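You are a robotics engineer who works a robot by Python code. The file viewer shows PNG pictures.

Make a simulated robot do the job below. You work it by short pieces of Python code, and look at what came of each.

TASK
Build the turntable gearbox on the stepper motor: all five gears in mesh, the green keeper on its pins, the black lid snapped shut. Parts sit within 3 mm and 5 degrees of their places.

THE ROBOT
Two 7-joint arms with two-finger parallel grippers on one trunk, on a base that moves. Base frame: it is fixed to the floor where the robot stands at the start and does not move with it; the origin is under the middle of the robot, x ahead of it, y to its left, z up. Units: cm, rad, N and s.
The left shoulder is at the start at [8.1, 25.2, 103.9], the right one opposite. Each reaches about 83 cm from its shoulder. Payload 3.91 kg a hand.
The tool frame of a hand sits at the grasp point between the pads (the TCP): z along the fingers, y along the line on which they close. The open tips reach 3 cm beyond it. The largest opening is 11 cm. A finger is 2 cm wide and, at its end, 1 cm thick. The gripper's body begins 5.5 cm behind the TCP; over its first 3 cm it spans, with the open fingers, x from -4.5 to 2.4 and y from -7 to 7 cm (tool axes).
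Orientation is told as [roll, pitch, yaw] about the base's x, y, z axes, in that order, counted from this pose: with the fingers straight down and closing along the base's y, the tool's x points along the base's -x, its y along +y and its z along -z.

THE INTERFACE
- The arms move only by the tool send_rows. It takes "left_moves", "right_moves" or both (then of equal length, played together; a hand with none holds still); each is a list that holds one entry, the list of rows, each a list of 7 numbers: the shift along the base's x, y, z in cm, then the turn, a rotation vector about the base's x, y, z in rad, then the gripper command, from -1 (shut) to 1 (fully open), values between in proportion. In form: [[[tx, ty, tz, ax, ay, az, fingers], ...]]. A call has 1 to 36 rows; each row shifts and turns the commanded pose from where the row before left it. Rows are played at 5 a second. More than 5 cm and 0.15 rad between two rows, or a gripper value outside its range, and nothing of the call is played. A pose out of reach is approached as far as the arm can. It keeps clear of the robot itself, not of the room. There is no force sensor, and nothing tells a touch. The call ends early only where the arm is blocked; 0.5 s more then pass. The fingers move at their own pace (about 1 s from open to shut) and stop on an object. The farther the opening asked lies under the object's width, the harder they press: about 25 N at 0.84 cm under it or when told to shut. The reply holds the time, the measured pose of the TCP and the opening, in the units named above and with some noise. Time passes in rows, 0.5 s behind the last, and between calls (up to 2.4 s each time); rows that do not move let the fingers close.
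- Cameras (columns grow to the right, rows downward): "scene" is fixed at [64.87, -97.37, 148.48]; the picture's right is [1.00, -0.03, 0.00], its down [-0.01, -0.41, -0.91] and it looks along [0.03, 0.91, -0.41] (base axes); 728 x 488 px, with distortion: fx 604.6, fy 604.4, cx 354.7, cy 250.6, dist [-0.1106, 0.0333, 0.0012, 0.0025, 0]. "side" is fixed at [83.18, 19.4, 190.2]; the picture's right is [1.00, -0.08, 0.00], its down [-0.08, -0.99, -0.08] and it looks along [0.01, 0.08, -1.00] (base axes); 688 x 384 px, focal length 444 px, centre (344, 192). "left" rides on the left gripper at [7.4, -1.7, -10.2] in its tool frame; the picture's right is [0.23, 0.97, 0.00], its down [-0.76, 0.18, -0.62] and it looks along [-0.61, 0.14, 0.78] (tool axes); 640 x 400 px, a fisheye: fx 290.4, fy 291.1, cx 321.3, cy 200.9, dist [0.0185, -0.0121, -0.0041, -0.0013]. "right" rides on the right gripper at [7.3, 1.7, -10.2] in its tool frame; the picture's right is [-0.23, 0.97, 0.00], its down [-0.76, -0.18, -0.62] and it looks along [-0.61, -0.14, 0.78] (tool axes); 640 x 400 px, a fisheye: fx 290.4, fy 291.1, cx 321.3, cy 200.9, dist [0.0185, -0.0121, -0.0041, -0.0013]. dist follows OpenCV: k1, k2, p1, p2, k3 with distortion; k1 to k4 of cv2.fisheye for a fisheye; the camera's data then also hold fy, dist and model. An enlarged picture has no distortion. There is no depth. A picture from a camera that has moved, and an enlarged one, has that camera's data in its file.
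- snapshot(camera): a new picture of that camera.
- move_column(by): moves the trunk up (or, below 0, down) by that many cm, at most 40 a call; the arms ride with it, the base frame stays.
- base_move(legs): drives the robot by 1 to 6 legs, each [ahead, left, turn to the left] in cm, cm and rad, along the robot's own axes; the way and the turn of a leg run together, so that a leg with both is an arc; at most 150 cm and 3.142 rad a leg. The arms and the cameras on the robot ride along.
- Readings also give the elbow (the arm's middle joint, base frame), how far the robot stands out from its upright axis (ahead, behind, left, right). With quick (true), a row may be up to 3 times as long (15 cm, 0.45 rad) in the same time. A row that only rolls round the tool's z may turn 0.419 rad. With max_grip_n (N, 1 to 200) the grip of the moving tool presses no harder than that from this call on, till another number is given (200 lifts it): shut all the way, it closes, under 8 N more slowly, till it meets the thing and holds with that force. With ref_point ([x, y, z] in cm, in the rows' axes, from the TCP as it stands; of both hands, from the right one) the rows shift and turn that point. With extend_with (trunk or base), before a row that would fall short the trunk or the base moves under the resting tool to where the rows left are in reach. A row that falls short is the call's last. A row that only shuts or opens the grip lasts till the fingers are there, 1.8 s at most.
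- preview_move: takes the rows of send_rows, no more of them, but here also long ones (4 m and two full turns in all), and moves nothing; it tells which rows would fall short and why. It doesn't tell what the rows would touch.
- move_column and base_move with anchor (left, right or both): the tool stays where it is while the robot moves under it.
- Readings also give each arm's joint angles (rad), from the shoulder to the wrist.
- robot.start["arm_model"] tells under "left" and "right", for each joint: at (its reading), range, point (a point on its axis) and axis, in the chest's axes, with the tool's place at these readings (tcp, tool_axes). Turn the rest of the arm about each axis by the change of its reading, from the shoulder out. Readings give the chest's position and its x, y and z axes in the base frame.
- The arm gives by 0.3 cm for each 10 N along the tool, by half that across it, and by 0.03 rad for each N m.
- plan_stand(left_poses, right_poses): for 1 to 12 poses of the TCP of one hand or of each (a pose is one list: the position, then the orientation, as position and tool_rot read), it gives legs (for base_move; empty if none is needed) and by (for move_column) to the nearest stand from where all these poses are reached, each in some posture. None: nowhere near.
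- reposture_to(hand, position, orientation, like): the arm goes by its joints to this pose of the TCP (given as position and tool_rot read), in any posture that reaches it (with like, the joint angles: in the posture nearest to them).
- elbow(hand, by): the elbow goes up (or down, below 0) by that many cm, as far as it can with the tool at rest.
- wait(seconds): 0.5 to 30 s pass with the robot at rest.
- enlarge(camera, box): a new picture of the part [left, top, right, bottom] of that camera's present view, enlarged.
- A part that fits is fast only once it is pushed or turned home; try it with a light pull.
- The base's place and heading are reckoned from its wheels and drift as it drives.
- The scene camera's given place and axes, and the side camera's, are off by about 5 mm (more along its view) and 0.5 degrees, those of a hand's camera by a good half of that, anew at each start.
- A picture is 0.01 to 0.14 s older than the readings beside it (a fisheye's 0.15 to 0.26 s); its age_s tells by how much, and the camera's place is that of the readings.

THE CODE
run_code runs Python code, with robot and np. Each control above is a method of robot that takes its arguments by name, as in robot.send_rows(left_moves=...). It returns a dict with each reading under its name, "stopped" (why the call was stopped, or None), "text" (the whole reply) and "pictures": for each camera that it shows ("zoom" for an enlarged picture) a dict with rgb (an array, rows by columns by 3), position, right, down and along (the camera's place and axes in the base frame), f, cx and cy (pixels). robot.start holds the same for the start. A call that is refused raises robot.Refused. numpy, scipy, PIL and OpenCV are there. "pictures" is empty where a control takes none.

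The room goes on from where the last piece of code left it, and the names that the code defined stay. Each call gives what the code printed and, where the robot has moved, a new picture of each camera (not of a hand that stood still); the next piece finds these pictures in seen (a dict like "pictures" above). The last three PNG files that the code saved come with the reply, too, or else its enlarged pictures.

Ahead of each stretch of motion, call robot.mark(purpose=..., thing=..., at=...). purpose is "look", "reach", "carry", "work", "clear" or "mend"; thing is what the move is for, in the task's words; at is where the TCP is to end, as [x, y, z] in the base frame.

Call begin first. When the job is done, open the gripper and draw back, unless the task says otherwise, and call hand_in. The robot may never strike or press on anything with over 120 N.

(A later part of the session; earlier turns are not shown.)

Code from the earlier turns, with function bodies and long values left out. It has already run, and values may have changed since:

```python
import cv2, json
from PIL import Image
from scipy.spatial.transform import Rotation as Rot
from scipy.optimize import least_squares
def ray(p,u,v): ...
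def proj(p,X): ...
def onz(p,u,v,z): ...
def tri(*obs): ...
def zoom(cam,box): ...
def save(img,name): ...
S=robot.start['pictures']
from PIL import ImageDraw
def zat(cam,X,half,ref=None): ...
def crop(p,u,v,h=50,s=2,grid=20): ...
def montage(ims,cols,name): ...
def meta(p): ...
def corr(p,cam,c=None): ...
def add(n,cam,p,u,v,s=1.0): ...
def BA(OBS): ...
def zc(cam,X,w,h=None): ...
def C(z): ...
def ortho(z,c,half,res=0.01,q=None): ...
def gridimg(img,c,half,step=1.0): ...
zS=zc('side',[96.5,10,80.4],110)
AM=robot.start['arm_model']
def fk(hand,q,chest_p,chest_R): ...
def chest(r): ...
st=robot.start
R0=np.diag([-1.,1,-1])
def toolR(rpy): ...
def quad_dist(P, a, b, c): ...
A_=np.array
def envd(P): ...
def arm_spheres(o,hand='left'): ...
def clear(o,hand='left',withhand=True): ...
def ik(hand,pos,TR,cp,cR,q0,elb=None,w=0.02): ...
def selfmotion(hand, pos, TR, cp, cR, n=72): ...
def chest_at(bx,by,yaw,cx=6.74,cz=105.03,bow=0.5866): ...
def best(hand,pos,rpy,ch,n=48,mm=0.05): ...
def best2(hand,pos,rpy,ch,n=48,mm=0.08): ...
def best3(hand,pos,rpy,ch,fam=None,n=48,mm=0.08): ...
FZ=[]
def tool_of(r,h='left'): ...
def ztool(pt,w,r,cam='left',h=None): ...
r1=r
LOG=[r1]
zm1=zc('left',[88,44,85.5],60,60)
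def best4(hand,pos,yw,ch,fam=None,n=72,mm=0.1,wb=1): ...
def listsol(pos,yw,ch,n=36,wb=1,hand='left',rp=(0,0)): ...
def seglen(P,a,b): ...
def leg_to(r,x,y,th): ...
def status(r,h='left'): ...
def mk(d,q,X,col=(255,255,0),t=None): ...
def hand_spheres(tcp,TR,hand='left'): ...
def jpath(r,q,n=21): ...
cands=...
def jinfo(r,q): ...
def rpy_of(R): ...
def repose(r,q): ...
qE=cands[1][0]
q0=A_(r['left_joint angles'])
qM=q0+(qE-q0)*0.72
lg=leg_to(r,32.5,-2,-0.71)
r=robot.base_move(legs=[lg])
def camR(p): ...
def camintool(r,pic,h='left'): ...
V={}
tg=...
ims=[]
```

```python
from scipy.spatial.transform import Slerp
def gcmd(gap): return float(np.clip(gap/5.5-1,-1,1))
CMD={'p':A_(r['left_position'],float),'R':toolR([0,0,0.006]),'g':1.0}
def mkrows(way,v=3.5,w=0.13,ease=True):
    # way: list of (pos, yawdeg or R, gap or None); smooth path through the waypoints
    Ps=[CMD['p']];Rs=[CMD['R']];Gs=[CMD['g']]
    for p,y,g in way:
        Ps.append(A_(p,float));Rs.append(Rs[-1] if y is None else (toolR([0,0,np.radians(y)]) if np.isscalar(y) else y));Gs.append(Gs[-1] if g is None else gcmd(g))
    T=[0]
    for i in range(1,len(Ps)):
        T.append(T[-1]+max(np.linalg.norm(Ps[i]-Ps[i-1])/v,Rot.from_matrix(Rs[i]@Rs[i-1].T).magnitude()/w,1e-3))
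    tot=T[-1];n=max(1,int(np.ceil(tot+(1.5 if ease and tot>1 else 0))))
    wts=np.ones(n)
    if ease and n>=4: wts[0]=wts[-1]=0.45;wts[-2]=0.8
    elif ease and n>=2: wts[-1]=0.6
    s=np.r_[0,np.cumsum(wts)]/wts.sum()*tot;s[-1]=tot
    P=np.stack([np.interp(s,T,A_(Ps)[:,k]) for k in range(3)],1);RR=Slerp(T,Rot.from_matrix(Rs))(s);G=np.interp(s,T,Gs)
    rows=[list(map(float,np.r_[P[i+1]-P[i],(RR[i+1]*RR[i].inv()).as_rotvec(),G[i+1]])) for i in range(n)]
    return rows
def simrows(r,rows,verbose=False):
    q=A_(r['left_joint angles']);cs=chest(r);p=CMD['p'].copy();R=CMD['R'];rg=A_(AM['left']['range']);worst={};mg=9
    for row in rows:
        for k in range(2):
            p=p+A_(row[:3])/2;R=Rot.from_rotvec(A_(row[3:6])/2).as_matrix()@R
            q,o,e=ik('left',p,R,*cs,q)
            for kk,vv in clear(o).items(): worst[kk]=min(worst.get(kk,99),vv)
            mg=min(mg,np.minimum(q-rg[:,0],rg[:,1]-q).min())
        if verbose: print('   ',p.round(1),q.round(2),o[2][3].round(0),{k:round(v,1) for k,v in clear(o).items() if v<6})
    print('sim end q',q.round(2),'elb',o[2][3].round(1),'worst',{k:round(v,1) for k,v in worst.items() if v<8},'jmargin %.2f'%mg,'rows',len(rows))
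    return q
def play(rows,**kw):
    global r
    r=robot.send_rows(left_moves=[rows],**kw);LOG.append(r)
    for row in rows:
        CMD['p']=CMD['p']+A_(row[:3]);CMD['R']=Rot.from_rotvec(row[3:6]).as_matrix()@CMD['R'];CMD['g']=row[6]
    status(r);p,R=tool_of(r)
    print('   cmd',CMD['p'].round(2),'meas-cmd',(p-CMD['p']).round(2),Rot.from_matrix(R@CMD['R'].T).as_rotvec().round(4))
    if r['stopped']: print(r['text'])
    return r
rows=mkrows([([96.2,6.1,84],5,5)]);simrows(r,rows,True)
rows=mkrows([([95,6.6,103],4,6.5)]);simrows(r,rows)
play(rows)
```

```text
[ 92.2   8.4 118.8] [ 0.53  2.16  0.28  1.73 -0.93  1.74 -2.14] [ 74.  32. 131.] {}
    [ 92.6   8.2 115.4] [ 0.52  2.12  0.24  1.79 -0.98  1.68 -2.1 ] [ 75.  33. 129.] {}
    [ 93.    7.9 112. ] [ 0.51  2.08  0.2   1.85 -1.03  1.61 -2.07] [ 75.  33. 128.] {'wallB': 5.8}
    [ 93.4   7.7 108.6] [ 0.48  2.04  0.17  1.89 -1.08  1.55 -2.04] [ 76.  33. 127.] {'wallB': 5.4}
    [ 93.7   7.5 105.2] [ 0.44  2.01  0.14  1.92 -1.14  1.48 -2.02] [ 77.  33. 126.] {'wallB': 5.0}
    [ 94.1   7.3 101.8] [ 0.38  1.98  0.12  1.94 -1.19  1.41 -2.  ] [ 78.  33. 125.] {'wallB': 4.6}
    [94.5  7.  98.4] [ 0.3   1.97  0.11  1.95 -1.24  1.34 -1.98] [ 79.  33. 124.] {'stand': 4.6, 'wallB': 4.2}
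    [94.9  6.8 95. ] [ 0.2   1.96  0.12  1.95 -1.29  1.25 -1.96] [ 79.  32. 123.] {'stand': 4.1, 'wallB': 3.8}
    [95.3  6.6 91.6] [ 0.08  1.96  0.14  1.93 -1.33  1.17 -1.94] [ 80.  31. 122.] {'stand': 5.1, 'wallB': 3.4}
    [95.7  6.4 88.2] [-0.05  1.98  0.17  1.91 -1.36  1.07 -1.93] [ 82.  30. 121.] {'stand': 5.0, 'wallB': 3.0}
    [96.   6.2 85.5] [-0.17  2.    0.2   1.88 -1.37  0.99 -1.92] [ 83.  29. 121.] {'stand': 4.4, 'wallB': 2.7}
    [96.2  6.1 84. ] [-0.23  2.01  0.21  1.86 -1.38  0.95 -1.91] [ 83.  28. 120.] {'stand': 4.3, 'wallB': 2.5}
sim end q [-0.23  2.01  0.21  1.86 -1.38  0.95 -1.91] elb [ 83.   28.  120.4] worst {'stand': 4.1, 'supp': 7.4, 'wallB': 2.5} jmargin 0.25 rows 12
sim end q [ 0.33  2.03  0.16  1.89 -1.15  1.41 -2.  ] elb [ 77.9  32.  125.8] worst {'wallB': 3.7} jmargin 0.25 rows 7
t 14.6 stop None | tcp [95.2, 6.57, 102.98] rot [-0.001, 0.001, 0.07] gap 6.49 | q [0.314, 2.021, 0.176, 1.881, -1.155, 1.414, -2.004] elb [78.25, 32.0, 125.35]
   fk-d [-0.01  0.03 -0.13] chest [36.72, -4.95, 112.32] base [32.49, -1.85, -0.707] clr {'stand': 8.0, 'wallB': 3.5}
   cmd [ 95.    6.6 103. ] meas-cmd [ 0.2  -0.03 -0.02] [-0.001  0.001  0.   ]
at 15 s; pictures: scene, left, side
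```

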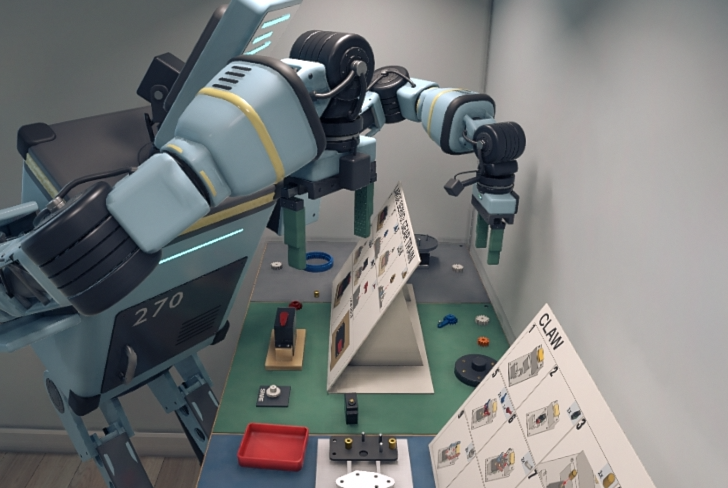

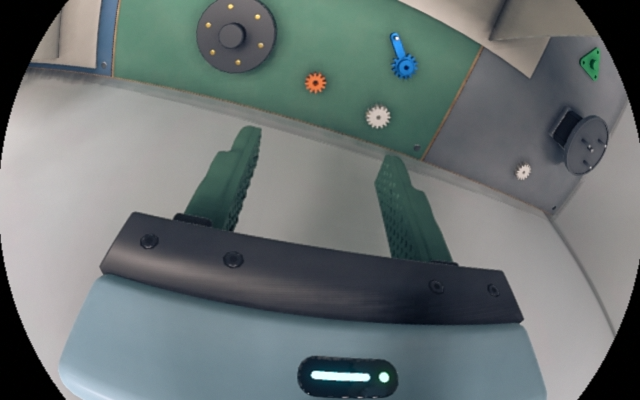

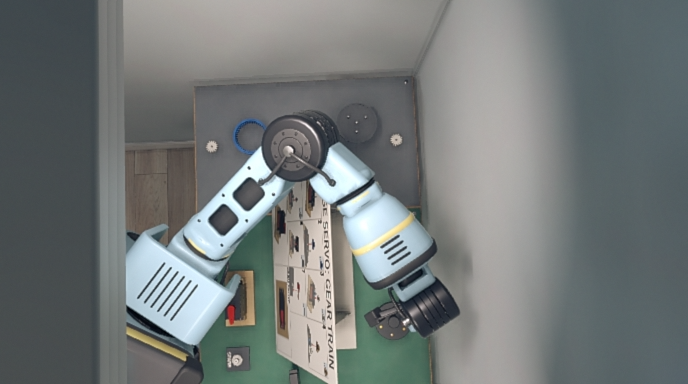

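```python
MOD=0.175
def gear_sdf(x,y,N,ph,hole):
    rr=np.hypot(x,y);a=np.arctan2(y,x)-ph;pitch=2*np.pi/N;a=(a+pitch/2)%pitch-pitch/2
    Rp=N*MOD/2;Ra=Rp+MOD;Rf=Rp-1.25*MOD
    hw=np.interp(rr,[Rf,Rp-0.09,Rp,Rp+0.09,Ra],[0.112,0.122,0.108,0.08,0.04])
    tooth=np.maximum((np.abs(rr*np.sin(a))-hw)*0.95,rr-Ra)
    s=np.minimum(rr-Rf,tooth)
    return np.maximum(s,hole-rr)
def fitgear(z,X0,N,q=None,res=0.01,show=None,fixscale=False,tol=None,mask=None,ph0=None):
    q=q or C(z);hole=0.33 if N==12 else 0.265;Ra=(N+2)*MOD/2;half=Ra+0.6
    X0=A_(X0,float);img=ortho(z,X0,half,res,q).astype(float);n=img.shape[0];a=(np.arange(n)-(n-1)/2)*res;X,Y=np.meshgrid(a,-a)
    sm=cv2.GaussianBlur(img,(0,0),1.0);rr=np.hypot(X,Y);Rf=N*MOD/2-1.25*MOD
    sel=(rr>hole+0.15)&(rr<Rf-0.12);top=np.median(sm[sel],0)
    # plane fit of shading
    good=sel&(np.linalg.norm(sm-top,axis=2)<30);Am=np.stack([np.ones(good.sum()),X[good],Y[good]],1)
    co=np.linalg.lstsq(Am,sm[good],rcond=None)[0];T_=co[0]+X[...,None]*co[1]+Y[...,None]*co[2]
    dist=np.linalg.norm(sm-T_,axis=2);tol=tol or 0.17*np.linalg.norm(top)
    sc=1/(1+np.exp((dist-tol)/(0.2*tol)))
    W=np.ones_like(sc) if mask is None else mask(X+X0[0],Y+X0[1],sm).astype(float)
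    m=(sc>0.5)&(rr<Ra+0.4)&(W>0);c0=A_([X[m].mean(),Y[m].mean()]) if mask is None else np.zeros(2)
    r2=np.hypot(X-c0[0],Y-c0[1]);ring=(r2>Rf+0.05)&(r2<Ra)
    if ph0 is None: ph0=np.angle(((sc-sc[ring].mean())*W*np.exp(1j*N*np.arctan2(Y-c0[1],X-c0[0])))[ring].sum())/N
    st_=2;Xs,Ys,Ss,Ws=X[::st_,::st_].ravel(),Y[::st_,::st_].ravel(),sc[::st_,::st_].ravel(),W[::st_,::st_].ravel()
    x=np.r_[c0,ph0,1,0]
    for sg in(0.04,0.012):
        def f(x):
            k=1 if fixscale else x[3]
            return np.r_[Ws*(1/(1+np.exp(np.clip((gear_sdf((Xs-x[0])/k,(Ys-x[1])/k,N,x[2],hole)-x[4])/sg,-30,30)))-Ss),(x[3]-1)*1e-2]
        s=least_squares(f,x,x_scale=[.1,.1,.05,.05,.05],loss='soft_l1',f_scale=0.3);x=s.x
    c=X0+[x[0],x[1],0];k=1 if fixscale else x[3]
    if show is not None:
        sd_=gear_sdf((X-x[0])/k,(Y-x[1])/k,N,x[2],hole);v=img.copy();v[np.abs(sd_)<res*0.6]=(255,0,255);v[W==0]*=0.6
        show.append(Image.fromarray(v.astype(np.uint8)))
    return dict(c=c,ph=np.degrees(x[2])%(360/N),k=k,off=x[4],uv=proj(q,c)[0],rms=np.sqrt(np.mean(s.fun**2)))
def pg(g): return 'c %s ph %.2f k %.4f off %.3f rms %.3f'%(g['c'].round(3),g['ph'],g['k'],g['off'],g['rms'])
r2=r
tg={'sun':[96.6,6.1,80.45],'C':[98.3,14.5,80.45],'B':[97.8,40.3,80.45],'mot':[88,44,86],'lid':[93.3,-4,81],'blue':[91.4,15.1,81]}
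for n,X in tg.items(): V[n,1]=zc('left',X,100 if n in('lid','mot') else 66,100 if n in('lid','mot') else 66)
sh=[]
for n,N in(('sun',12),('C',15),('B',15)):
    for i in(0,1):
        g=fitgear(V[n,i],tg[n],N,show=sh);print(n,i,round(V[n,i]['f']),pg(g))
for n,N in(('sun',12),('C',15)):
    g=fitgear(zS,tg[n],N,show=sh);print(n,'side',pg(g))
montage(sh,4,'m1.png')
FZ2=[ztool([0,y,2],80,r) for y in(-3.25,3.25)]
montage([Image.fromarray(z['rgb'].astype(np.uint8)) for z in FZ2],2,'m2.png')
print(camintool(r,seen['left']))
```

```text
sun 0 2388 c [96.597  6.123 80.45 ] ph 18.74 k 1.0009 off -0.010 rms 0.066
sun 1 2360 c [96.466  6.239 80.45 ] ph 18.75 k 1.0111 off -0.008 rms 0.070
C 0 2388 c [98.323 14.548 80.45 ] ph 14.66 k 0.9949 off -0.002 rms 0.063
C 1 2388 c [98.209 14.732 80.45 ] ph 14.66 k 1.0036 off 0.001 rms 0.067
B 0 2092 c [97.804 40.261 80.45 ] ph 18.03 k 0.9970 off -0.002 rms 0.062
B 1 1580 c [97.685 40.642 80.45 ] ph 18.10 k 1.0053 off -0.001 rms 0.064
sun side c [96.471  5.967 80.45 ] ph 18.70 k 1.0042 off -0.013 rms 0.061
C side c [98.212 14.416 80.45 ] ph 14.59 k 0.9987 off -0.003 rms 0.063
(array([  7.606,  -1.693, -10.121]), array([-0.568, -0.451,  1.287]))
at 15 s; pictures: m1.png, m2.png
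```

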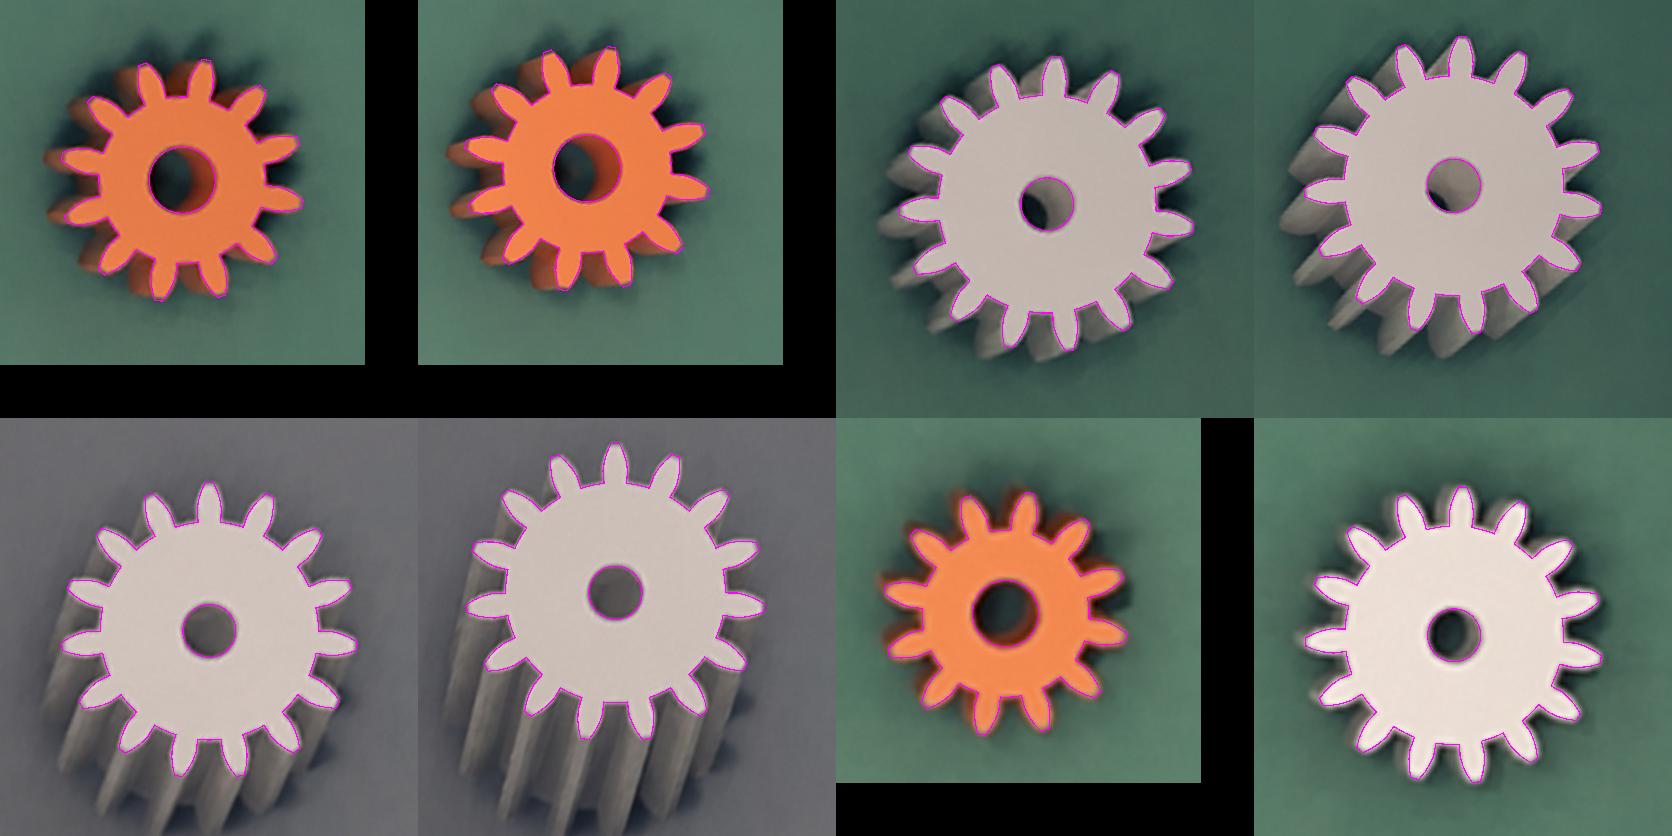

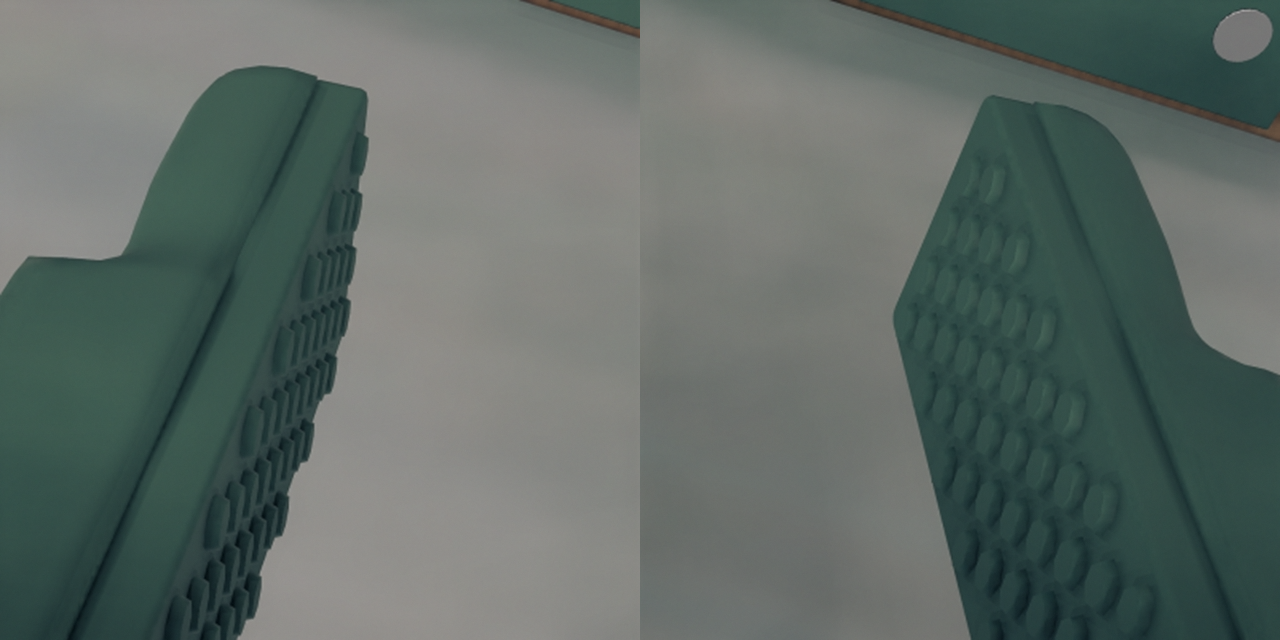

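```python
CN_p=A_([7.56,-1.745,-10.15]);CN_R=Rot.from_rotvec([-0.5675,-0.451,1.2878]).as_matrix()
def intr(p): return {k:p[k] for k in('f','cx','cy','fy','dist','model') if k in p}
def mkcam(I,pos,R):
    q=dict(I);q['position']=pos;q['right'],q['down'],q['along']=R.T;return q
HE=np.zeros(6)
def handcam(I,tp,tR,he=None):
    he=HE if he is None else he
    return mkcam(I,tp+tR@(CN_p+he[:3]),tR@CN_R@Rot.from_rotvec(he[3:]).as_matrix())
VIEWS={}
def addview(name,r,pic,cmd=None):
    p,R=tool_of(r);R2=camR(pic)@CN_R.T;p2=A_(pic['position'])-R@CN_p
    o=fk('left',r['left_joint angles'],*chest(r))
    Rm=Rot.from_matrix([R,R2,o[1]]).mean([1,1,0.5]).as_matrix();pm=(p+p2+0.5*o[0])/2.5
    VIEWS[name]=dict(p0=pm,R0=Rm,p=pm.copy(),R=Rm.copy(),raw=(p,p2,o[0]),cmd=None if cmd is None else (cmd['p'].copy(),cmd['R'].copy()))
def VC(z): return handcam(intr(z),VIEWS[z['view']]['p'],VIEWS[z['view']]['R'])
r_v0=LOG[-2]
addview(0,r_v0,V['sun',0]);addview(1,r2,V['sun',1],CMD)
for (n,i),z in V.items(): z['view']=i
FOB=[(intr(FZ[0]),1,-1,10.98,386,134),(intr(FZ[0]),-1,-1,10.98,387,339),(intr(FZ[1]),1,1,10.98,331,126),(intr(FZ[1]),-1,1,10.98,238,303),
     (intr(FZ2[0]),1,-1,6.49,367.5,89),(intr(FZ2[1]),1,1,6.49,347,94),(intr(FZ2[1]),-1,1,6.49,252,317)]
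HOB=[];FXOB=[];PTS={}
def hob(n,z,u,v,s=0.7,size=None): HOB.append((n,z['view'],intr(z),u,v,s,size))
def gearob(n,z,X0,N,**kw):
    q=VC(z);g=fitgear(z,X0,N,q=q,**kw);depth=(g['c']-q['position'])@q['along']/g['k']
    hob(n,z,*g['uv'],size=depth);PTS.setdefault(n,g['c'].copy());return g
for n,N in(('sun',12),('C',15),('B',15)):
    for i in(0,1): gearob(n,V[n,i],tg[n],N)
KS=[1.,1.]
def BA2(verbose=True,fixhe=False):
    global HE,PADE
    names=sorted({o[0] for o in HOB});vs=sorted({o[1] for o in HOB},key=str);nv=len(vs)
    def unpack(x):
        he=x[:6];e=x[6];ks=x[7:9];vv=x[9:9+6*nv].reshape(-1,6);P=x[9+6*nv:].reshape(-1,3);return he,e,ks,vv,P
    def res(x,lab=False):
        he,e,ks,vv,P=unpack(x);o=[];L=[]
        for I,sx,sy,gap,u,v in FOB:
            o+=list((proj(handcam(I,np.zeros(3),np.eye(3),he),[sx*1.0,sy*(gap/2+e),3.0])[0]-[u,v])/3);L+=['f']*2
        TP={v:(VIEWS[v]['p0']+vv[i,:3],Rot.from_rotvec(vv[i,3:]).as_matrix()@VIEWS[v]['R0']) for i,v in enumerate(vs)}
        for n,v,I,u,w,s,size in HOB:
            q=handcam(I,*TP[v],he);X=P[names.index(n)]
            o+=list((proj(q,X)[0]-[u,w])/s);L+=[(n,v)]*2
            if size: o.append(((X-q['position'])@q['along']/size/ks[int('sun' in n)]-1)/0.002);L.append((n,v,'sz'))
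        if 'C' in names and 'B' in names: o.append((P[names.index('C'),2]-P[names.index('B'),2])/0.03);L.append('lvl')
        o+=list((vv/[.05,.05,.05,.001,.001,.001]).ravel());L+=[('v',v) for v in vs for k in range(6)]
        o+=list(he/[.3,.3,.3,.005,.005,.005])+[(e-0.05)/0.05]+list((ks-1)/0.006);L+=['he']*9
        return (np.array(o),L) if lab else np.array(o)
    x0=np.r_[HE,0.05,KS,np.ravel([np.r_[VIEWS[v]['p']-VIEWS[v]['p0'],Rot.from_matrix(VIEWS[v]['R']@VIEWS[v]['R0'].T).as_rotvec()] for v in vs]),np.ravel([PTS[n] for n in names])]
    s=least_squares(res,x0,x_scale='jac',loss='soft_l1',f_scale=2.5);he,e,ks,vv,P=unpack(s.x);HE=he.copy();PADE=e;KS[:]=ks
    cov=np.linalg.inv(s.jac.T@s.jac);sg=np.sqrt(np.diag(cov))
    for i,v in enumerate(vs): VIEWS[v]['p']=VIEWS[v]['p0']+vv[i,:3];VIEWS[v]['R']=Rot.from_rotvec(vv[i,3:]).as_matrix()@VIEWS[v]['R0']
    for i,n in enumerate(names): PTS[n]=P[i].copy()
    if verbose:
        print('he',he[:3],(he[3:]*1000).round(1),'sig',sg[:3],(sg[3:6]*1000).round(1),'e %.3f'%e,'ks',ks)
        for i,n in enumerate(names): print('  ',n,P[i],sg[9+6*nv+3*i:][:3].round(2))
        o,L=res(s.x,True);print('rms %.2f'%np.sqrt(np.mean(o**2)),[(l,round(a,1)) for a,l in zip(o,L) if abs(a)>2])
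        for v in vs:
            if VIEWS[v]['cmd'] is not None: print('   view',v,'est-cmd',(VIEWS[v]['p']-VIEWS[v]['cmd'][0]).round(3),(1000*Rot.from_matrix(VIEWS[v]['R']@VIEWS[v]['cmd'][1].T).as_rotvec()).round(1),'adj',(VIEWS[v]['p']-VIEWS[v]['p0']).round(2))
BA2()
```

```text
he [-0.02   0.05  -0.299] [ 0.9 -3.3 -2.6] sig [0.06  0.042 0.084] [3.3 2.5 1.8] e 0.096 ks [0.991 0.997]
   B [97.684 40.118 80.99 ] [0.14 0.16 0.19]
   C [98.251 14.614 80.984] [0.12 0.07 0.18]
   sun [96.551  6.235 80.976] [0.12 0.07 0.21]
rms 0.56 []
   view 1 est-cmd [ 0.201 -0.009 -0.099] [-0.9  0.8  1.1] adj [ 0.02 -0.   -0.04]
at 15 s; pictures: none, as the robot has not moved
```

```python
CMD['p']+=A_([0.17,-0.01,-0.06]);VIEWS[1]['cmd']=(CMD['p'].copy(),CMD['R'].copy())
rows=mkrows([([96.15,6.2,87.5],3.75,4.4)]);simrows(r,rows);play(rows)
def look(name,items):
    out={}
    for n,(X,w) in items.items():
        pic=robot.snapshot(camera='left')['pictures']['left']
        if name not in VIEWS: addview(name,r,pic,CMD)
        q=handcam(intr(pic),VIEWS[name]['p'],VIEWS[name]['R']);u,v=proj(q,X)[0]
        dist=np.linalg.norm(A_(X)-q['position']);h=max(w/2/dist*291,33)
        b=[max(0,u-h),max(0,v-h),min(640,u+h),min(400,v+h)]
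        if b[2]-b[0]<10 or b[3]-b[1]<10: print('not in view',n);continue
        z=zoom('left',b);z['cam']='left';z['view']=name;V[n,name]=z;out[n]=z
    return out
o=look(2,{'sun':(PTS['sun'],4),'C':(PTS['C'],4.5),'lid':([93.3,-4,81],11)})
sh=[]
for n,N in(('sun',12),('C',15)): print(n,pg(gearob(n,o[n],PTS[n],N,show=sh)))
BA2();montage(sh+[Image.fromarray(o['sun']['rgb'].astype(np.uint8))],3,'m1.png')
```

```text
sim end q [-0.1   1.99  0.18  1.88 -1.35  1.05 -1.95] elb [ 81.9  29.3 121.3] worst {'stand': 4.8, 'wallB': 2.5} jmargin 0.55 rows 6
t 16.5 stop None | tcp [96.03, 6.12, 87.57] rot [0.001, 0.002, 0.065] gap 4.39 | q [-0.101, 1.991, 0.19, 1.883, -1.344, 1.052, -1.951] elb [82.18, 29.17, 121.17]
   fk-d [0.08 0.01 0.02] chest [36.74, -4.95, 112.32] base [32.49, -1.85, -0.707] clr {'stand': 5.1, 'supp': 8.7, 'wallB': 2.5}
   cmd [96.15  6.2  87.5 ] meas-cmd [-0.12 -0.08  0.07] [ 0.001  0.002 -0.001]
sun c [96.486  6.276 80.976] ph 18.86 k 0.9900 off -0.007 rms 0.068
C c [98.165 14.616 80.984] ph 14.75 k 0.9754 off 0.002 rms 0.146
he [-0.027  0.044 -0.306] [ 1.5 -2.8 -2.6] sig [0.051 0.036 0.081] [2.2 2.2 1.8] e 0.097 ks [0.993 1.   ]
   B [97.681 40.25  80.857] [0.11 0.11 0.12]
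   C [98.263 14.679 80.839] [0.08 0.05 0.11]
   sun [96.564  6.261 80.83 ] [0.07 0.05 0.12]
rms 0.73 [(('C', 2, 'sz'), np.float64(-3.6))]
   view 1 est-cmd [ 0.027  0.024 -0.073] [-1.   0.8  1.2] adj [ 0.02  0.02 -0.08]
   view 2 est-cmd [-0.037 -0.065  0.097] [ 0.7  2.8 -0.8] adj [ 0.   -0.04  0.02]
at 17 s; pictures: scene, left, side, m1.png
```

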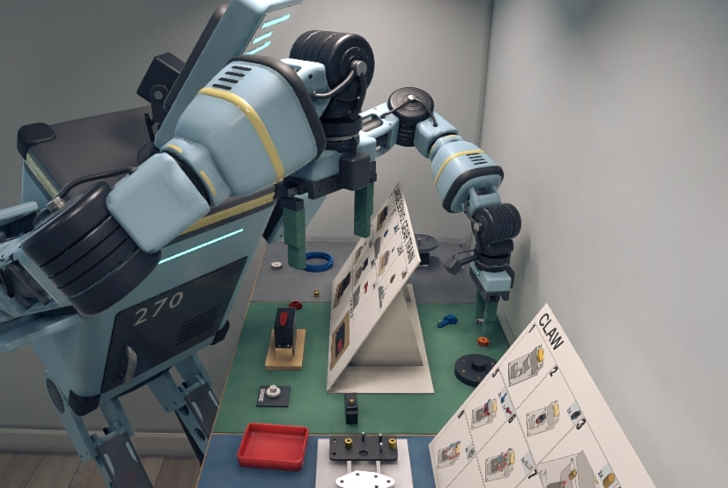

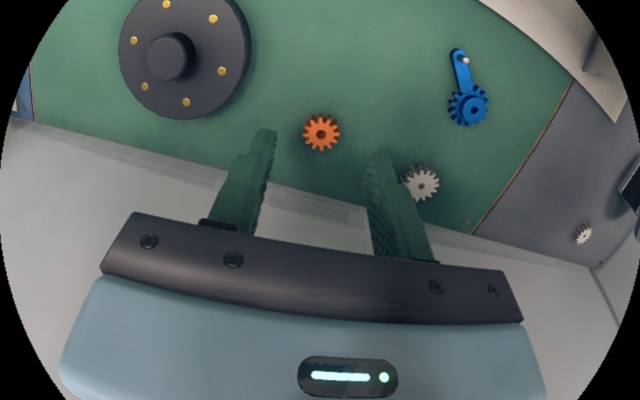

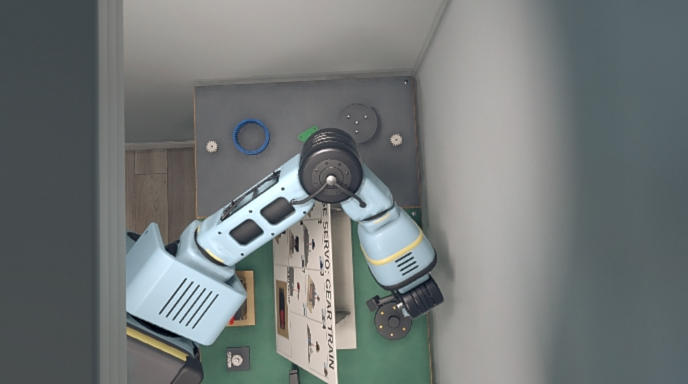

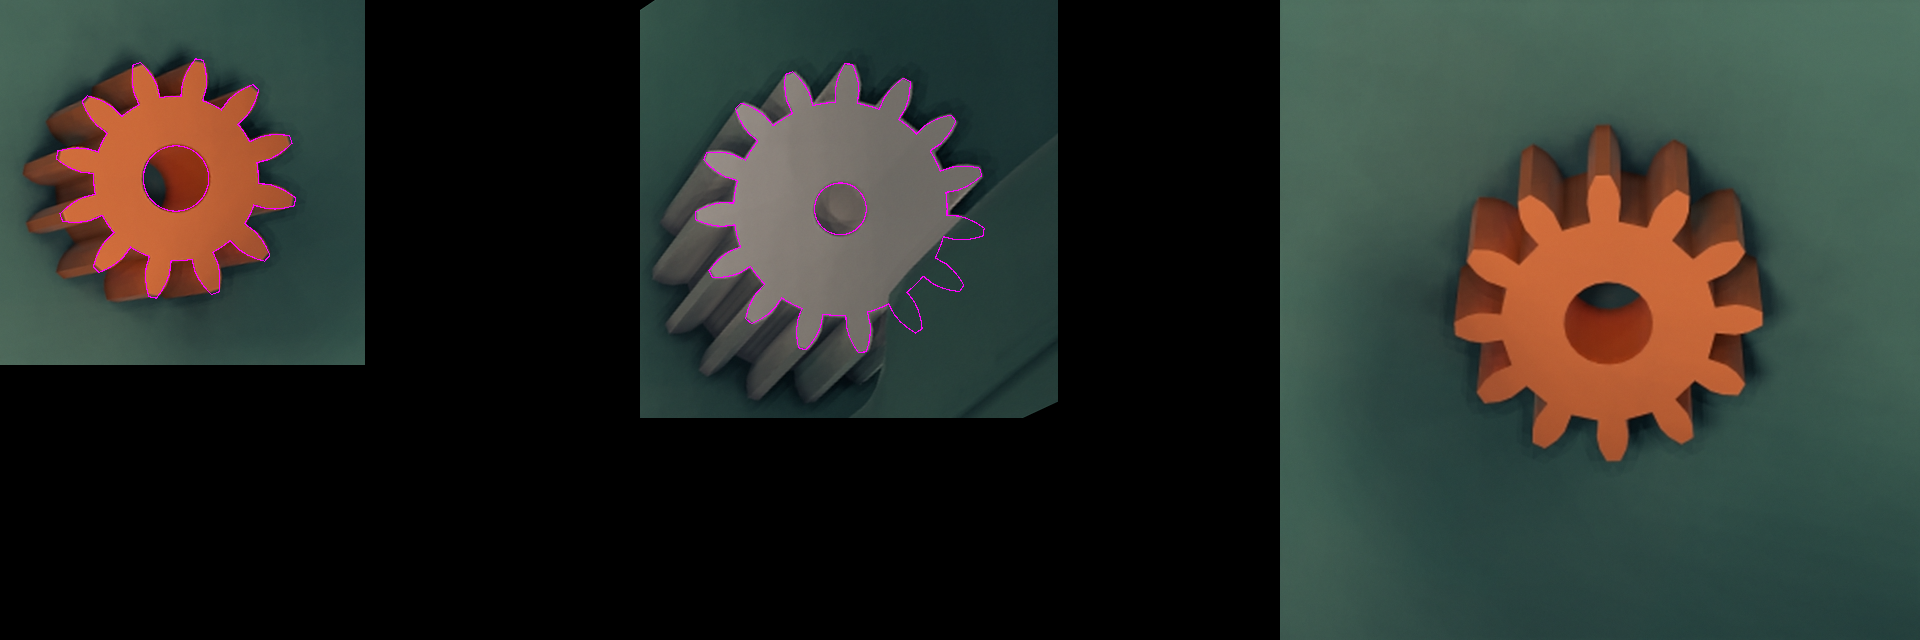

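```python
HOB[:]=[h for h in HOB if not(h[0]=='C' and h[1]==2)]
def nofinger(X,Y,sm):
    m=(sm[...,1]>sm[...,0]*1.25+3)
    return m
def fingermask(z,q,X0,gap):
    # True where the ortho point is not hidden by a finger
    tp,tR=VIEWS[z['view']]['p'],VIEWS[z['view']]['R']
    def mask(X,Y,sm):
        P=np.stack([X,Y,np.full(X.shape,X0[2])],-1);Pt=(P-tp)@tR;ct=(q['position']-tp)@tR;hid=np.zeros(X.shape,bool)
        for zz in np.arange(-5,3.06,0.1):
            t=(zz-ct[2])/(Pt[...,2]-ct[2]);x=ct[0]+(Pt[...,0]-ct[0])*t;y=np.abs(ct[1]+(Pt[...,1]-ct[1])*t)
            hid|=(t<1)&(np.abs(x)<1.06)&(y>gap/2-0.03)&(y<gap/2+(1.15 if zz>0.3 else 1.8))
        return ~hid
    return mask
z=V['C',2];sh=[]
print(pg(gearob('C',z,PTS['C'],15,mask=fingermask(z,VC(z),PTS['C'],4.39),show=sh)));BA2()
psi=np.radians(3.8);xt=A_([-np.cos(psi),-np.sin(psi),0])
tgt=PTS['sun']+0.4*xt;tgt[2]=83.17;print(tgt)
rows=mkrows([(tgt,3.8,3.8)],v=2.0);simrows(r,rows)
play(rows+[[0,0,0,0,0,0,-1]],max_grip_n=15)
o=look(3,{'sun':(PTS['sun'],4),'C':(PTS['C'],4.5)})
z=o['sun'];g=fitgear(z,PTS['sun'],12,q=VC(z),mask=fingermask(z,VC(z),PTS['sun'],r['left_finger_gap']),show=sh);print(pg(g))
montage(sh+[Image.fromarray(z['rgb'].astype(np.uint8))],3,'m1.png')
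```

```text
c [98.265 14.681 80.839] ph 14.68 k 0.9873 off 0.006 rms 0.075
he [-0.027  0.043 -0.306] [ 1.5 -2.8 -2.5] sig [0.051 0.036 0.081] [2.2 2.2 1.8] e 0.097 ks [0.993 1.   ]
   B [97.683 40.251 80.859] [0.11 0.11 0.12]
   C [98.264 14.678 80.842] [0.08 0.05 0.11]
   sun [96.564  6.262 80.83 ] [0.07 0.05 0.12]
rms 0.66 [(('C', 2, 'sz'), np.float64(-2.8))]
   view 1 est-cmd [ 0.027  0.023 -0.074] [-1.   0.8  1.2] adj [ 0.02  0.02 -0.08]
   view 2 est-cmd [-0.037 -0.063  0.098] [ 0.7  2.8 -0.8] adj [ 0.   -0.04  0.03]
[96.165  6.236 83.17 ]
sim end q [-0.26  2.01  0.22  1.85 -1.38  0.93 -1.93] elb [ 83.2  27.8 120.1] worst {'stand': 4.0, 'supp': 7.0, 'wallB': 2.5} jmargin 0.55 rows 4
t 18.6 stop None | tcp [96.01, 6.3, 83.3] rot [-0.005, -0.001, 0.064] gap 2.22 | q [-0.25, 2.007, 0.213, 1.859, -1.388, 0.93, -1.929] elb [82.88, 28.11, 120.08]
   fk-d [ 0.1  -0.11 -0.04] chest [36.74, -4.95, 112.32] base [32.49, -1.85, -0.707] clr {'stand': 4.0, 'supp': 6.9, 'wallB': 2.6, 'table': 8.6}
   cmd [96.16  6.24 83.17] meas-cmd [-0.15  0.06  0.13] [-0.005 -0.001 -0.002]
c [96.622  6.254 80.83 ] ph 18.73 k 1.0084 off -0.007 rms 0.138
at 19 s; pictures: scene, left, side, m1.png
```

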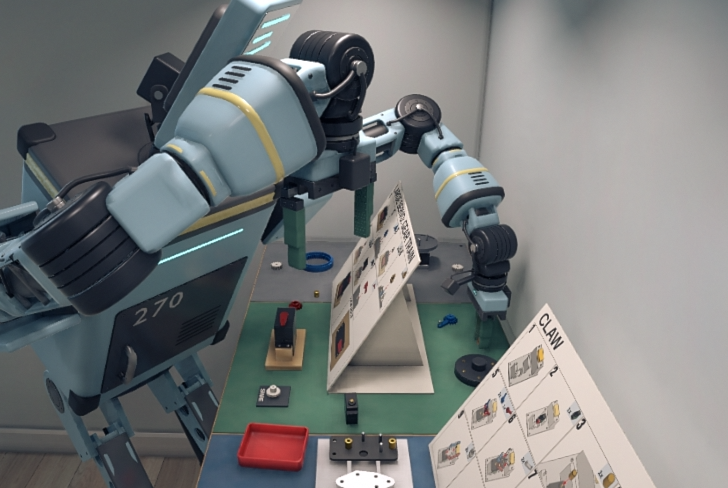

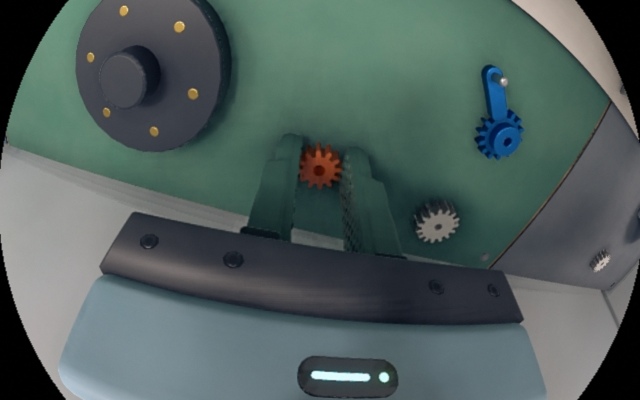

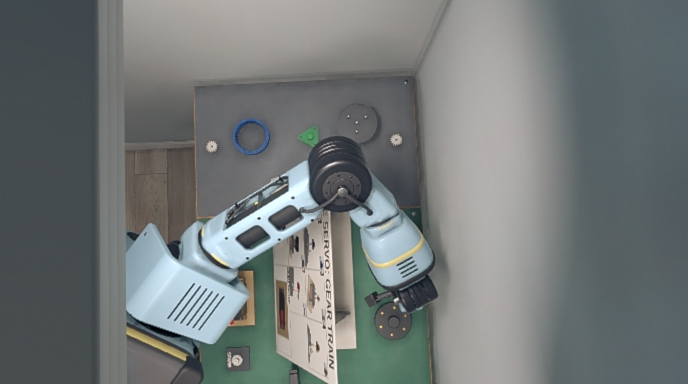

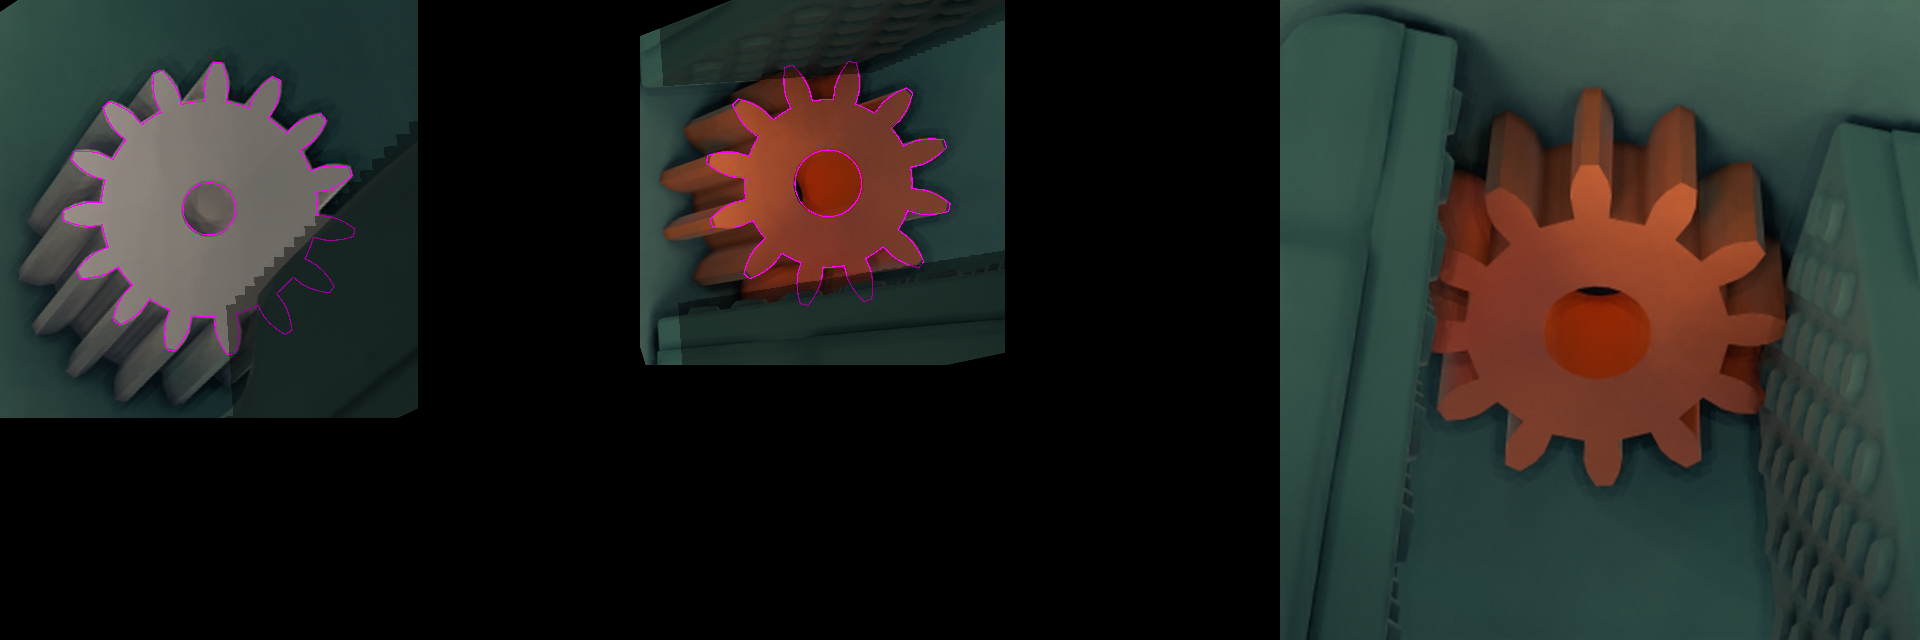

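```python
from scipy.ndimage import map_coordinates,gaussian_filter
def edge_targets(z,q,P,Tn,rng=5,sig=1.0,minc=2.0,pol=None):
    key='_sm%g'%sig
    if key not in z: z[key]=np.stack([gaussian_filter(z['rgb'][...,k].astype(float),sig) for k in range(3)],-1)
    im=z[key];uv=proj(q,P);t=proj(q,P+0.01*Tn)-uv;t/=np.linalg.norm(t,axis=1)[:,None]+1e-12;nr=np.stack([-t[:,1],t[:,0]],1)
    s=np.arange(-rng-0.5,rng+0.51,0.25);prof=0
    for dt in(-1,0,1):
        Q=uv[:,None]+s[None,:,None]*nr[:,None]+dt*t[:,None]
        prof=prof+np.stack([map_coordinates(im[...,k],[Q[...,1],Q[...,0]],order=1,mode='nearest') for k in range(3)],-1)/3
    dd=prof[:,4:]-prof[:,:-4];g=np.linalg.norm(dd,axis=2);s=s[2:-2]
    if pol is not None: g=np.where(dd.sum(2)*pol>0,g,0)
    gw=g*np.exp(-0.5*(s/(rng*0.9))**2);k=gw.argmax(1);ii=np.arange(len(k))
    ok=(k>1)&(k<len(s)-2)&(g[ii,k]>minc);k=np.clip(k,2,len(s)-3)
    for _ in range(4): k=np.clip(k+(g[ii,k+1]>g[ii,k])-(g[ii,k-1]>g[ii,k]).astype(int),2,len(s)-3)
    a,b,c=g[ii,k-2],g[ii,k],g[ii,k+2];off=s[k]+0.5*np.clip(0.5*(a-c)/(a-2*b+c-1e-9),-1,1)
    H,W=im.shape[:2];ok&=(uv[:,0]>4)&(uv[:,0]<W-4)&(uv[:,1]>4)&(uv[:,1]<H-4)
    return uv+off[:,None]*nr,nr,ok,np.clip(b/8,0.2,1)
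def hidden(P,q,tp,tR,gap,held=None):
    Pt=(P-tp)@tR;ct=(q['position']-tp)@tR;hid=np.zeros(len(P),bool)
    for zz in np.arange(-5.5,3.06,0.05):
        t=(zz-ct[2])/(Pt[:,2]-ct[2]);x=ct[0]+(Pt[:,0]-ct[0])*t;y=ct[1]+(Pt[:,1]-ct[1])*t;ya=np.abs(y)
        hid|=(t<1)&(np.abs(x)<1.08)&(ya>gap/2-0.04)&(ya<gap/2+(1.2 if zz>0.3 else 1.85))
        if zz<-5.4: hid|=(x<2.6)
        if held is not None and held[2]-0.03<=zz<=held[2]+held[4]+0.05: hid|=(t<1)&(np.hypot(x-held[0],y-held[1])<held[3]+0.06)
    return hid
def edgefit(zs,qs,model,x0,free,rngs=(10,5,3,3),vis=None,prior=None,show=None,sig=1.0,minc=1.5):
    x=A_(x0,float).copy();free=list(free)
    for rng in rngs:
        P,Tn=model(x);TG=[]
        for z,q in zip(zs,qs):
            tg_,nr,ok,w=edge_targets(z,q,P,Tn,rng,sig if rng<6 else 1.5,minc)
            if vis: ok&=vis(P,q,z,x)
            TG.append((tg_,nr,ok,w))
        def f(y):
            xx=x.copy();xx[free]=y;P,_=model(xx);o=[(((proj(q,P[ok])-tg_[ok])*nr[ok]).sum(1))*w[ok] for q,(tg_,nr,ok,w) in zip(qs,TG)]
            if prior is not None: o.append(prior(xx))
            return np.concatenate(o)
        s=least_squares(f,x[free],loss='cauchy',f_scale=max(0.5,rng/6),x_scale='jac');x[free]=s.x
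    if show is not None:
        P,_=model(x)
        for z,q,(tg_,nr,ok,w) in zip(zs,qs,TG):
            im=Image.fromarray(z['rgb'].astype(np.uint8));d=ImageDraw.Draw(im)
            for (u,v),k in zip(proj(q,P),ok):
                if k: d.point([round(u),round(v)],fill=(255,0,255) if z.get('bright') else (255,255,0))
            show.append(im)
    try: sg=np.sqrt(np.diag(np.linalg.inv(s.jac.T@s.jac)))*0.7
    except: sg=None
    return x,dict(n=len(s.fun),med=np.median(np.abs(s.fun)),sg=sg)
PROF={12:[0.112,0.125,0.105,0.05],15:[0.112,0.125,0.108,0.05]}
def gear_outline(N,prof=None,hole=None):
    prof=PROF[N] if prof is None else prof;Rp=N*MOD/2;Ra=Rp+MOD;Rf=Rp-1.25*MOD;hole=hole or (0.32 if N==12 else 0.265)
    rs=A_([Rf,Rp-0.09,Rp+0.03,Ra]);P=[];Tn=[]
    for rr in np.linspace(Rf+0.04,Ra-0.03,9):
        w=np.interp(rr,rs,prof);dw=(np.interp(rr+.01,rs,prof)-np.interp(rr-.01,rs,prof))/.02
        for s in(1,-1): P.append([np.sqrt(rr*rr-w*w),s*w]);Tn.append([-s,-dw])
    for y in(-0.02,0.02): P.append([Ra,y]);Tn.append([0,1])
    for a in np.pi/N+A_([-.04,0,.04]): P.append([Rf*np.cos(a),Rf*np.sin(a)]);Tn.append([-np.sin(a),np.cos(a)])
    for a in np.arange(4)*np.pi/2/N: P.append([hole*np.cos(a),hole*np.sin(a)]);Tn.append([np.sin(a),-np.cos(a)])
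    P=A_(P)@[1,1j];Tn=A_(Tn)@[1,1j];e=np.exp(2j*np.pi*np.arange(N)/N)[:,None]
    P=(P*e).ravel();Tn=(Tn*e).ravel();Tn/=np.abs(Tn)
    return np.stack([P.real,P.imag,0*P.real],1),np.stack([Tn.real,Tn.imag,0*P.real],1)
def posed(P,Tn,x):
    R=Rot.from_rotvec([x[4],x[5],0]).as_matrix()@Rot.from_euler('z',x[3]).as_matrix();return P@R.T+x[:3],Tn@R.T
def gearmodel(N):
    P,Tn=gear_outline(N);return lambda x:posed(P,Tn,x)
def mkvis(gap,held=None):
    return lambda P,q,z,x:~hidden(P,q,VIEWS[z['view']]['p'],VIEWS[z['view']]['R'],gap,held)
sh=[]
for n,N,i,gap in(('sun',12,2,4.39),('sun',12,1,6.49),('sun',12,0,11),('C',15,0,11),('C',15,1,6.49),('C',15,2,4.39),('C',15,3,2.22),('sun',12,3,2.22)):
    z=V[n,i];x0=np.r_[PTS[n],np.radians(18.75 if N==12 else 14.66),0,0,PROF[N],0.32 if N==12 else 0.265]
    x,inf=edgefit([z],[VC(z)],lambda x:posed(*gear_outline(N,x[6:10],x[10]),x),x0,[0,1,2,3,6,7,8,9,10],vis=mkvis(gap),show=sh,rngs=(14,7,4,3,3))
    print(n,i,x[:3],'%.2f'%np.degrees(x[3]),x[6:],inf['n'],round(inf['med'],2))
montage([sh[0],sh[-2],sh[-1]],3,'m1.png')
rows=mkrows([([95.8,7,90],4,None),([95,14,95],6,None),([93,32,97],30,None),([88,43.6,96],85,None)]);q_=simrows(r,rows,True)
```

```text
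sun 2 [96.565  6.261 80.835] 18.87 [0.105 0.125 0.115 0.04  0.344] 316 0.14
sun 1 [96.567  6.267 80.822] 18.86 [0.106 0.126 0.116 0.041 0.342] 324 0.13
sun 0 [96.639  6.269 80.537] 18.87 [0.107 0.127 0.118 0.042 0.341] 324 0.12
C 0 [98.307 14.693 80.685] 14.77 [0.117 0.131 0.117 0.042 0.273] 405 0.11
C 1 [98.259 14.67  80.87 ] 14.77 [0.114 0.131 0.115 0.04  0.276] 405 0.12
C 2 [98.253 14.669 80.868] 14.77 [0.113 0.13  0.114 0.04  0.277] 310 0.18
C 3 [98.245 14.703 80.957] 14.72 [0.113 0.13  0.113 0.042 0.276] 395 0.18
sun 3 [96.561  6.238 80.933] 18.77 [0.105 0.124 0.115 0.04  0.344] 268 0.17
    [96.1  6.4 84.7] [-0.19  2.    0.2   1.87 -1.38  0.97 -1.94] [ 83.  29. 120.] {'stand': 4.2, 'wallB': 2.6}
    [95.9  6.8 88. ] [-0.05  1.97  0.16  1.9  -1.36  1.07 -1.95] [ 81.  30. 121.] {'stand': 4.8, 'wallB': 2.8}
    [95.7  8.1 90.8] [ 0.13  1.92  0.08  1.92 -1.36  1.18 -1.97] [ 80.  32. 121.] {'stand': 5.2, 'wallB': 3.1}
    [95.4 10.8 92.7] [ 0.42  1.85 -0.12  1.95 -1.38  1.29 -2.  ] [ 78.  35. 120.] {'stand': 4.7, 'wallB': 3.5}
    [95.1 13.6 94.7] [ 0.67  1.9  -0.36  1.96 -1.32  1.29 -2.06] [ 76.  36. 122.] {'stand': 4.1, 'wallB': 3.9}
    [94.7 16.8 95.3] [ 0.8   1.99 -0.54  1.97 -1.26  1.23 -2.1 ] [ 74.  37. 124.] {'stand': 3.9, 'wallB': 4.3}
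    [94.3 20.1 95.7] [ 0.88  2.07 -0.69  1.96 -1.21  1.18 -2.13] [ 72.  38. 126.] {'stand': 3.7, 'wallB': 4.8}
    [94.  23.4 96. ] [ 0.94  2.14 -0.81  1.95 -1.17  1.14 -2.16] [ 70.  39. 127.] {'stand': 3.7, 'wallB': 5.2}
    [93.6 26.8 96.4] [ 0.99  2.19 -0.91  1.92 -1.13  1.12 -2.2 ] [ 68.  39. 128.] {'stand': 3.7, 'wallB': 5.7}
    [93.2 30.1 96.8] [ 1.04  2.23 -0.99  1.88 -1.09  1.12 -2.23] [ 66.  39. 128.] {'stand': 3.8}
    [92.7 32.6 96.9] [ 1.06  2.26 -1.06  1.86 -1.06  1.1  -2.22] [ 65.  40. 128.] {'stand': 3.8}
    [92.1 34.2 96.8] [ 1.06  2.29 -1.1   1.85 -1.04  1.08 -2.15] [ 65.  40. 129.] {'stand': 3.9}
    [91.4 35.7 96.7] [ 1.07  2.31 -1.15  1.84 -1.02  1.06 -2.08] [ 64.  40. 129.] {'stand': 4.1}
    [90.8 37.2 96.6] [ 1.07  2.34 -1.19  1.83 -0.99  1.04 -2.01] [ 63.  39. 130.] {'stand': 4.3}
    [90.1 38.7 96.4] [ 1.07  2.36 -1.24  1.82 -0.97  1.02 -1.95] [ 63.  39. 130.] {'stand': 4.6}
    [89.5 40.2 96.3] [ 1.07  2.37 -1.28  1.8  -0.94  1.   -1.88] [ 62.  39. 130.] {'stand': 4.9}
    [88.8 41.7 96.2] [ 1.06  2.38 -1.32  1.78 -0.91  0.99 -1.81] [ 62.  39. 131.] {'stand': 5.3}
    [88.3 42.9 96.1] [ 1.06  2.39 -1.35  1.77 -0.89  0.98 -1.76] [ 62.  39. 131.] {'stand': 5.9}
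    [88.  43.6 96. ] [ 1.06  2.4  -1.37  1.76 -0.88  0.97 -1.73] [ 62.  39. 131.] {}
sim end q [ 1.06  2.4  -1.37  1.76 -0.88  0.97 -1.73] elb [ 61.8  39.3 130.7] worst {'stand': 3.7, 'supp': 7.2, 'wallB': 2.6} jmargin 0.17 rows 19
at 19 s; pictures: m1.png
```

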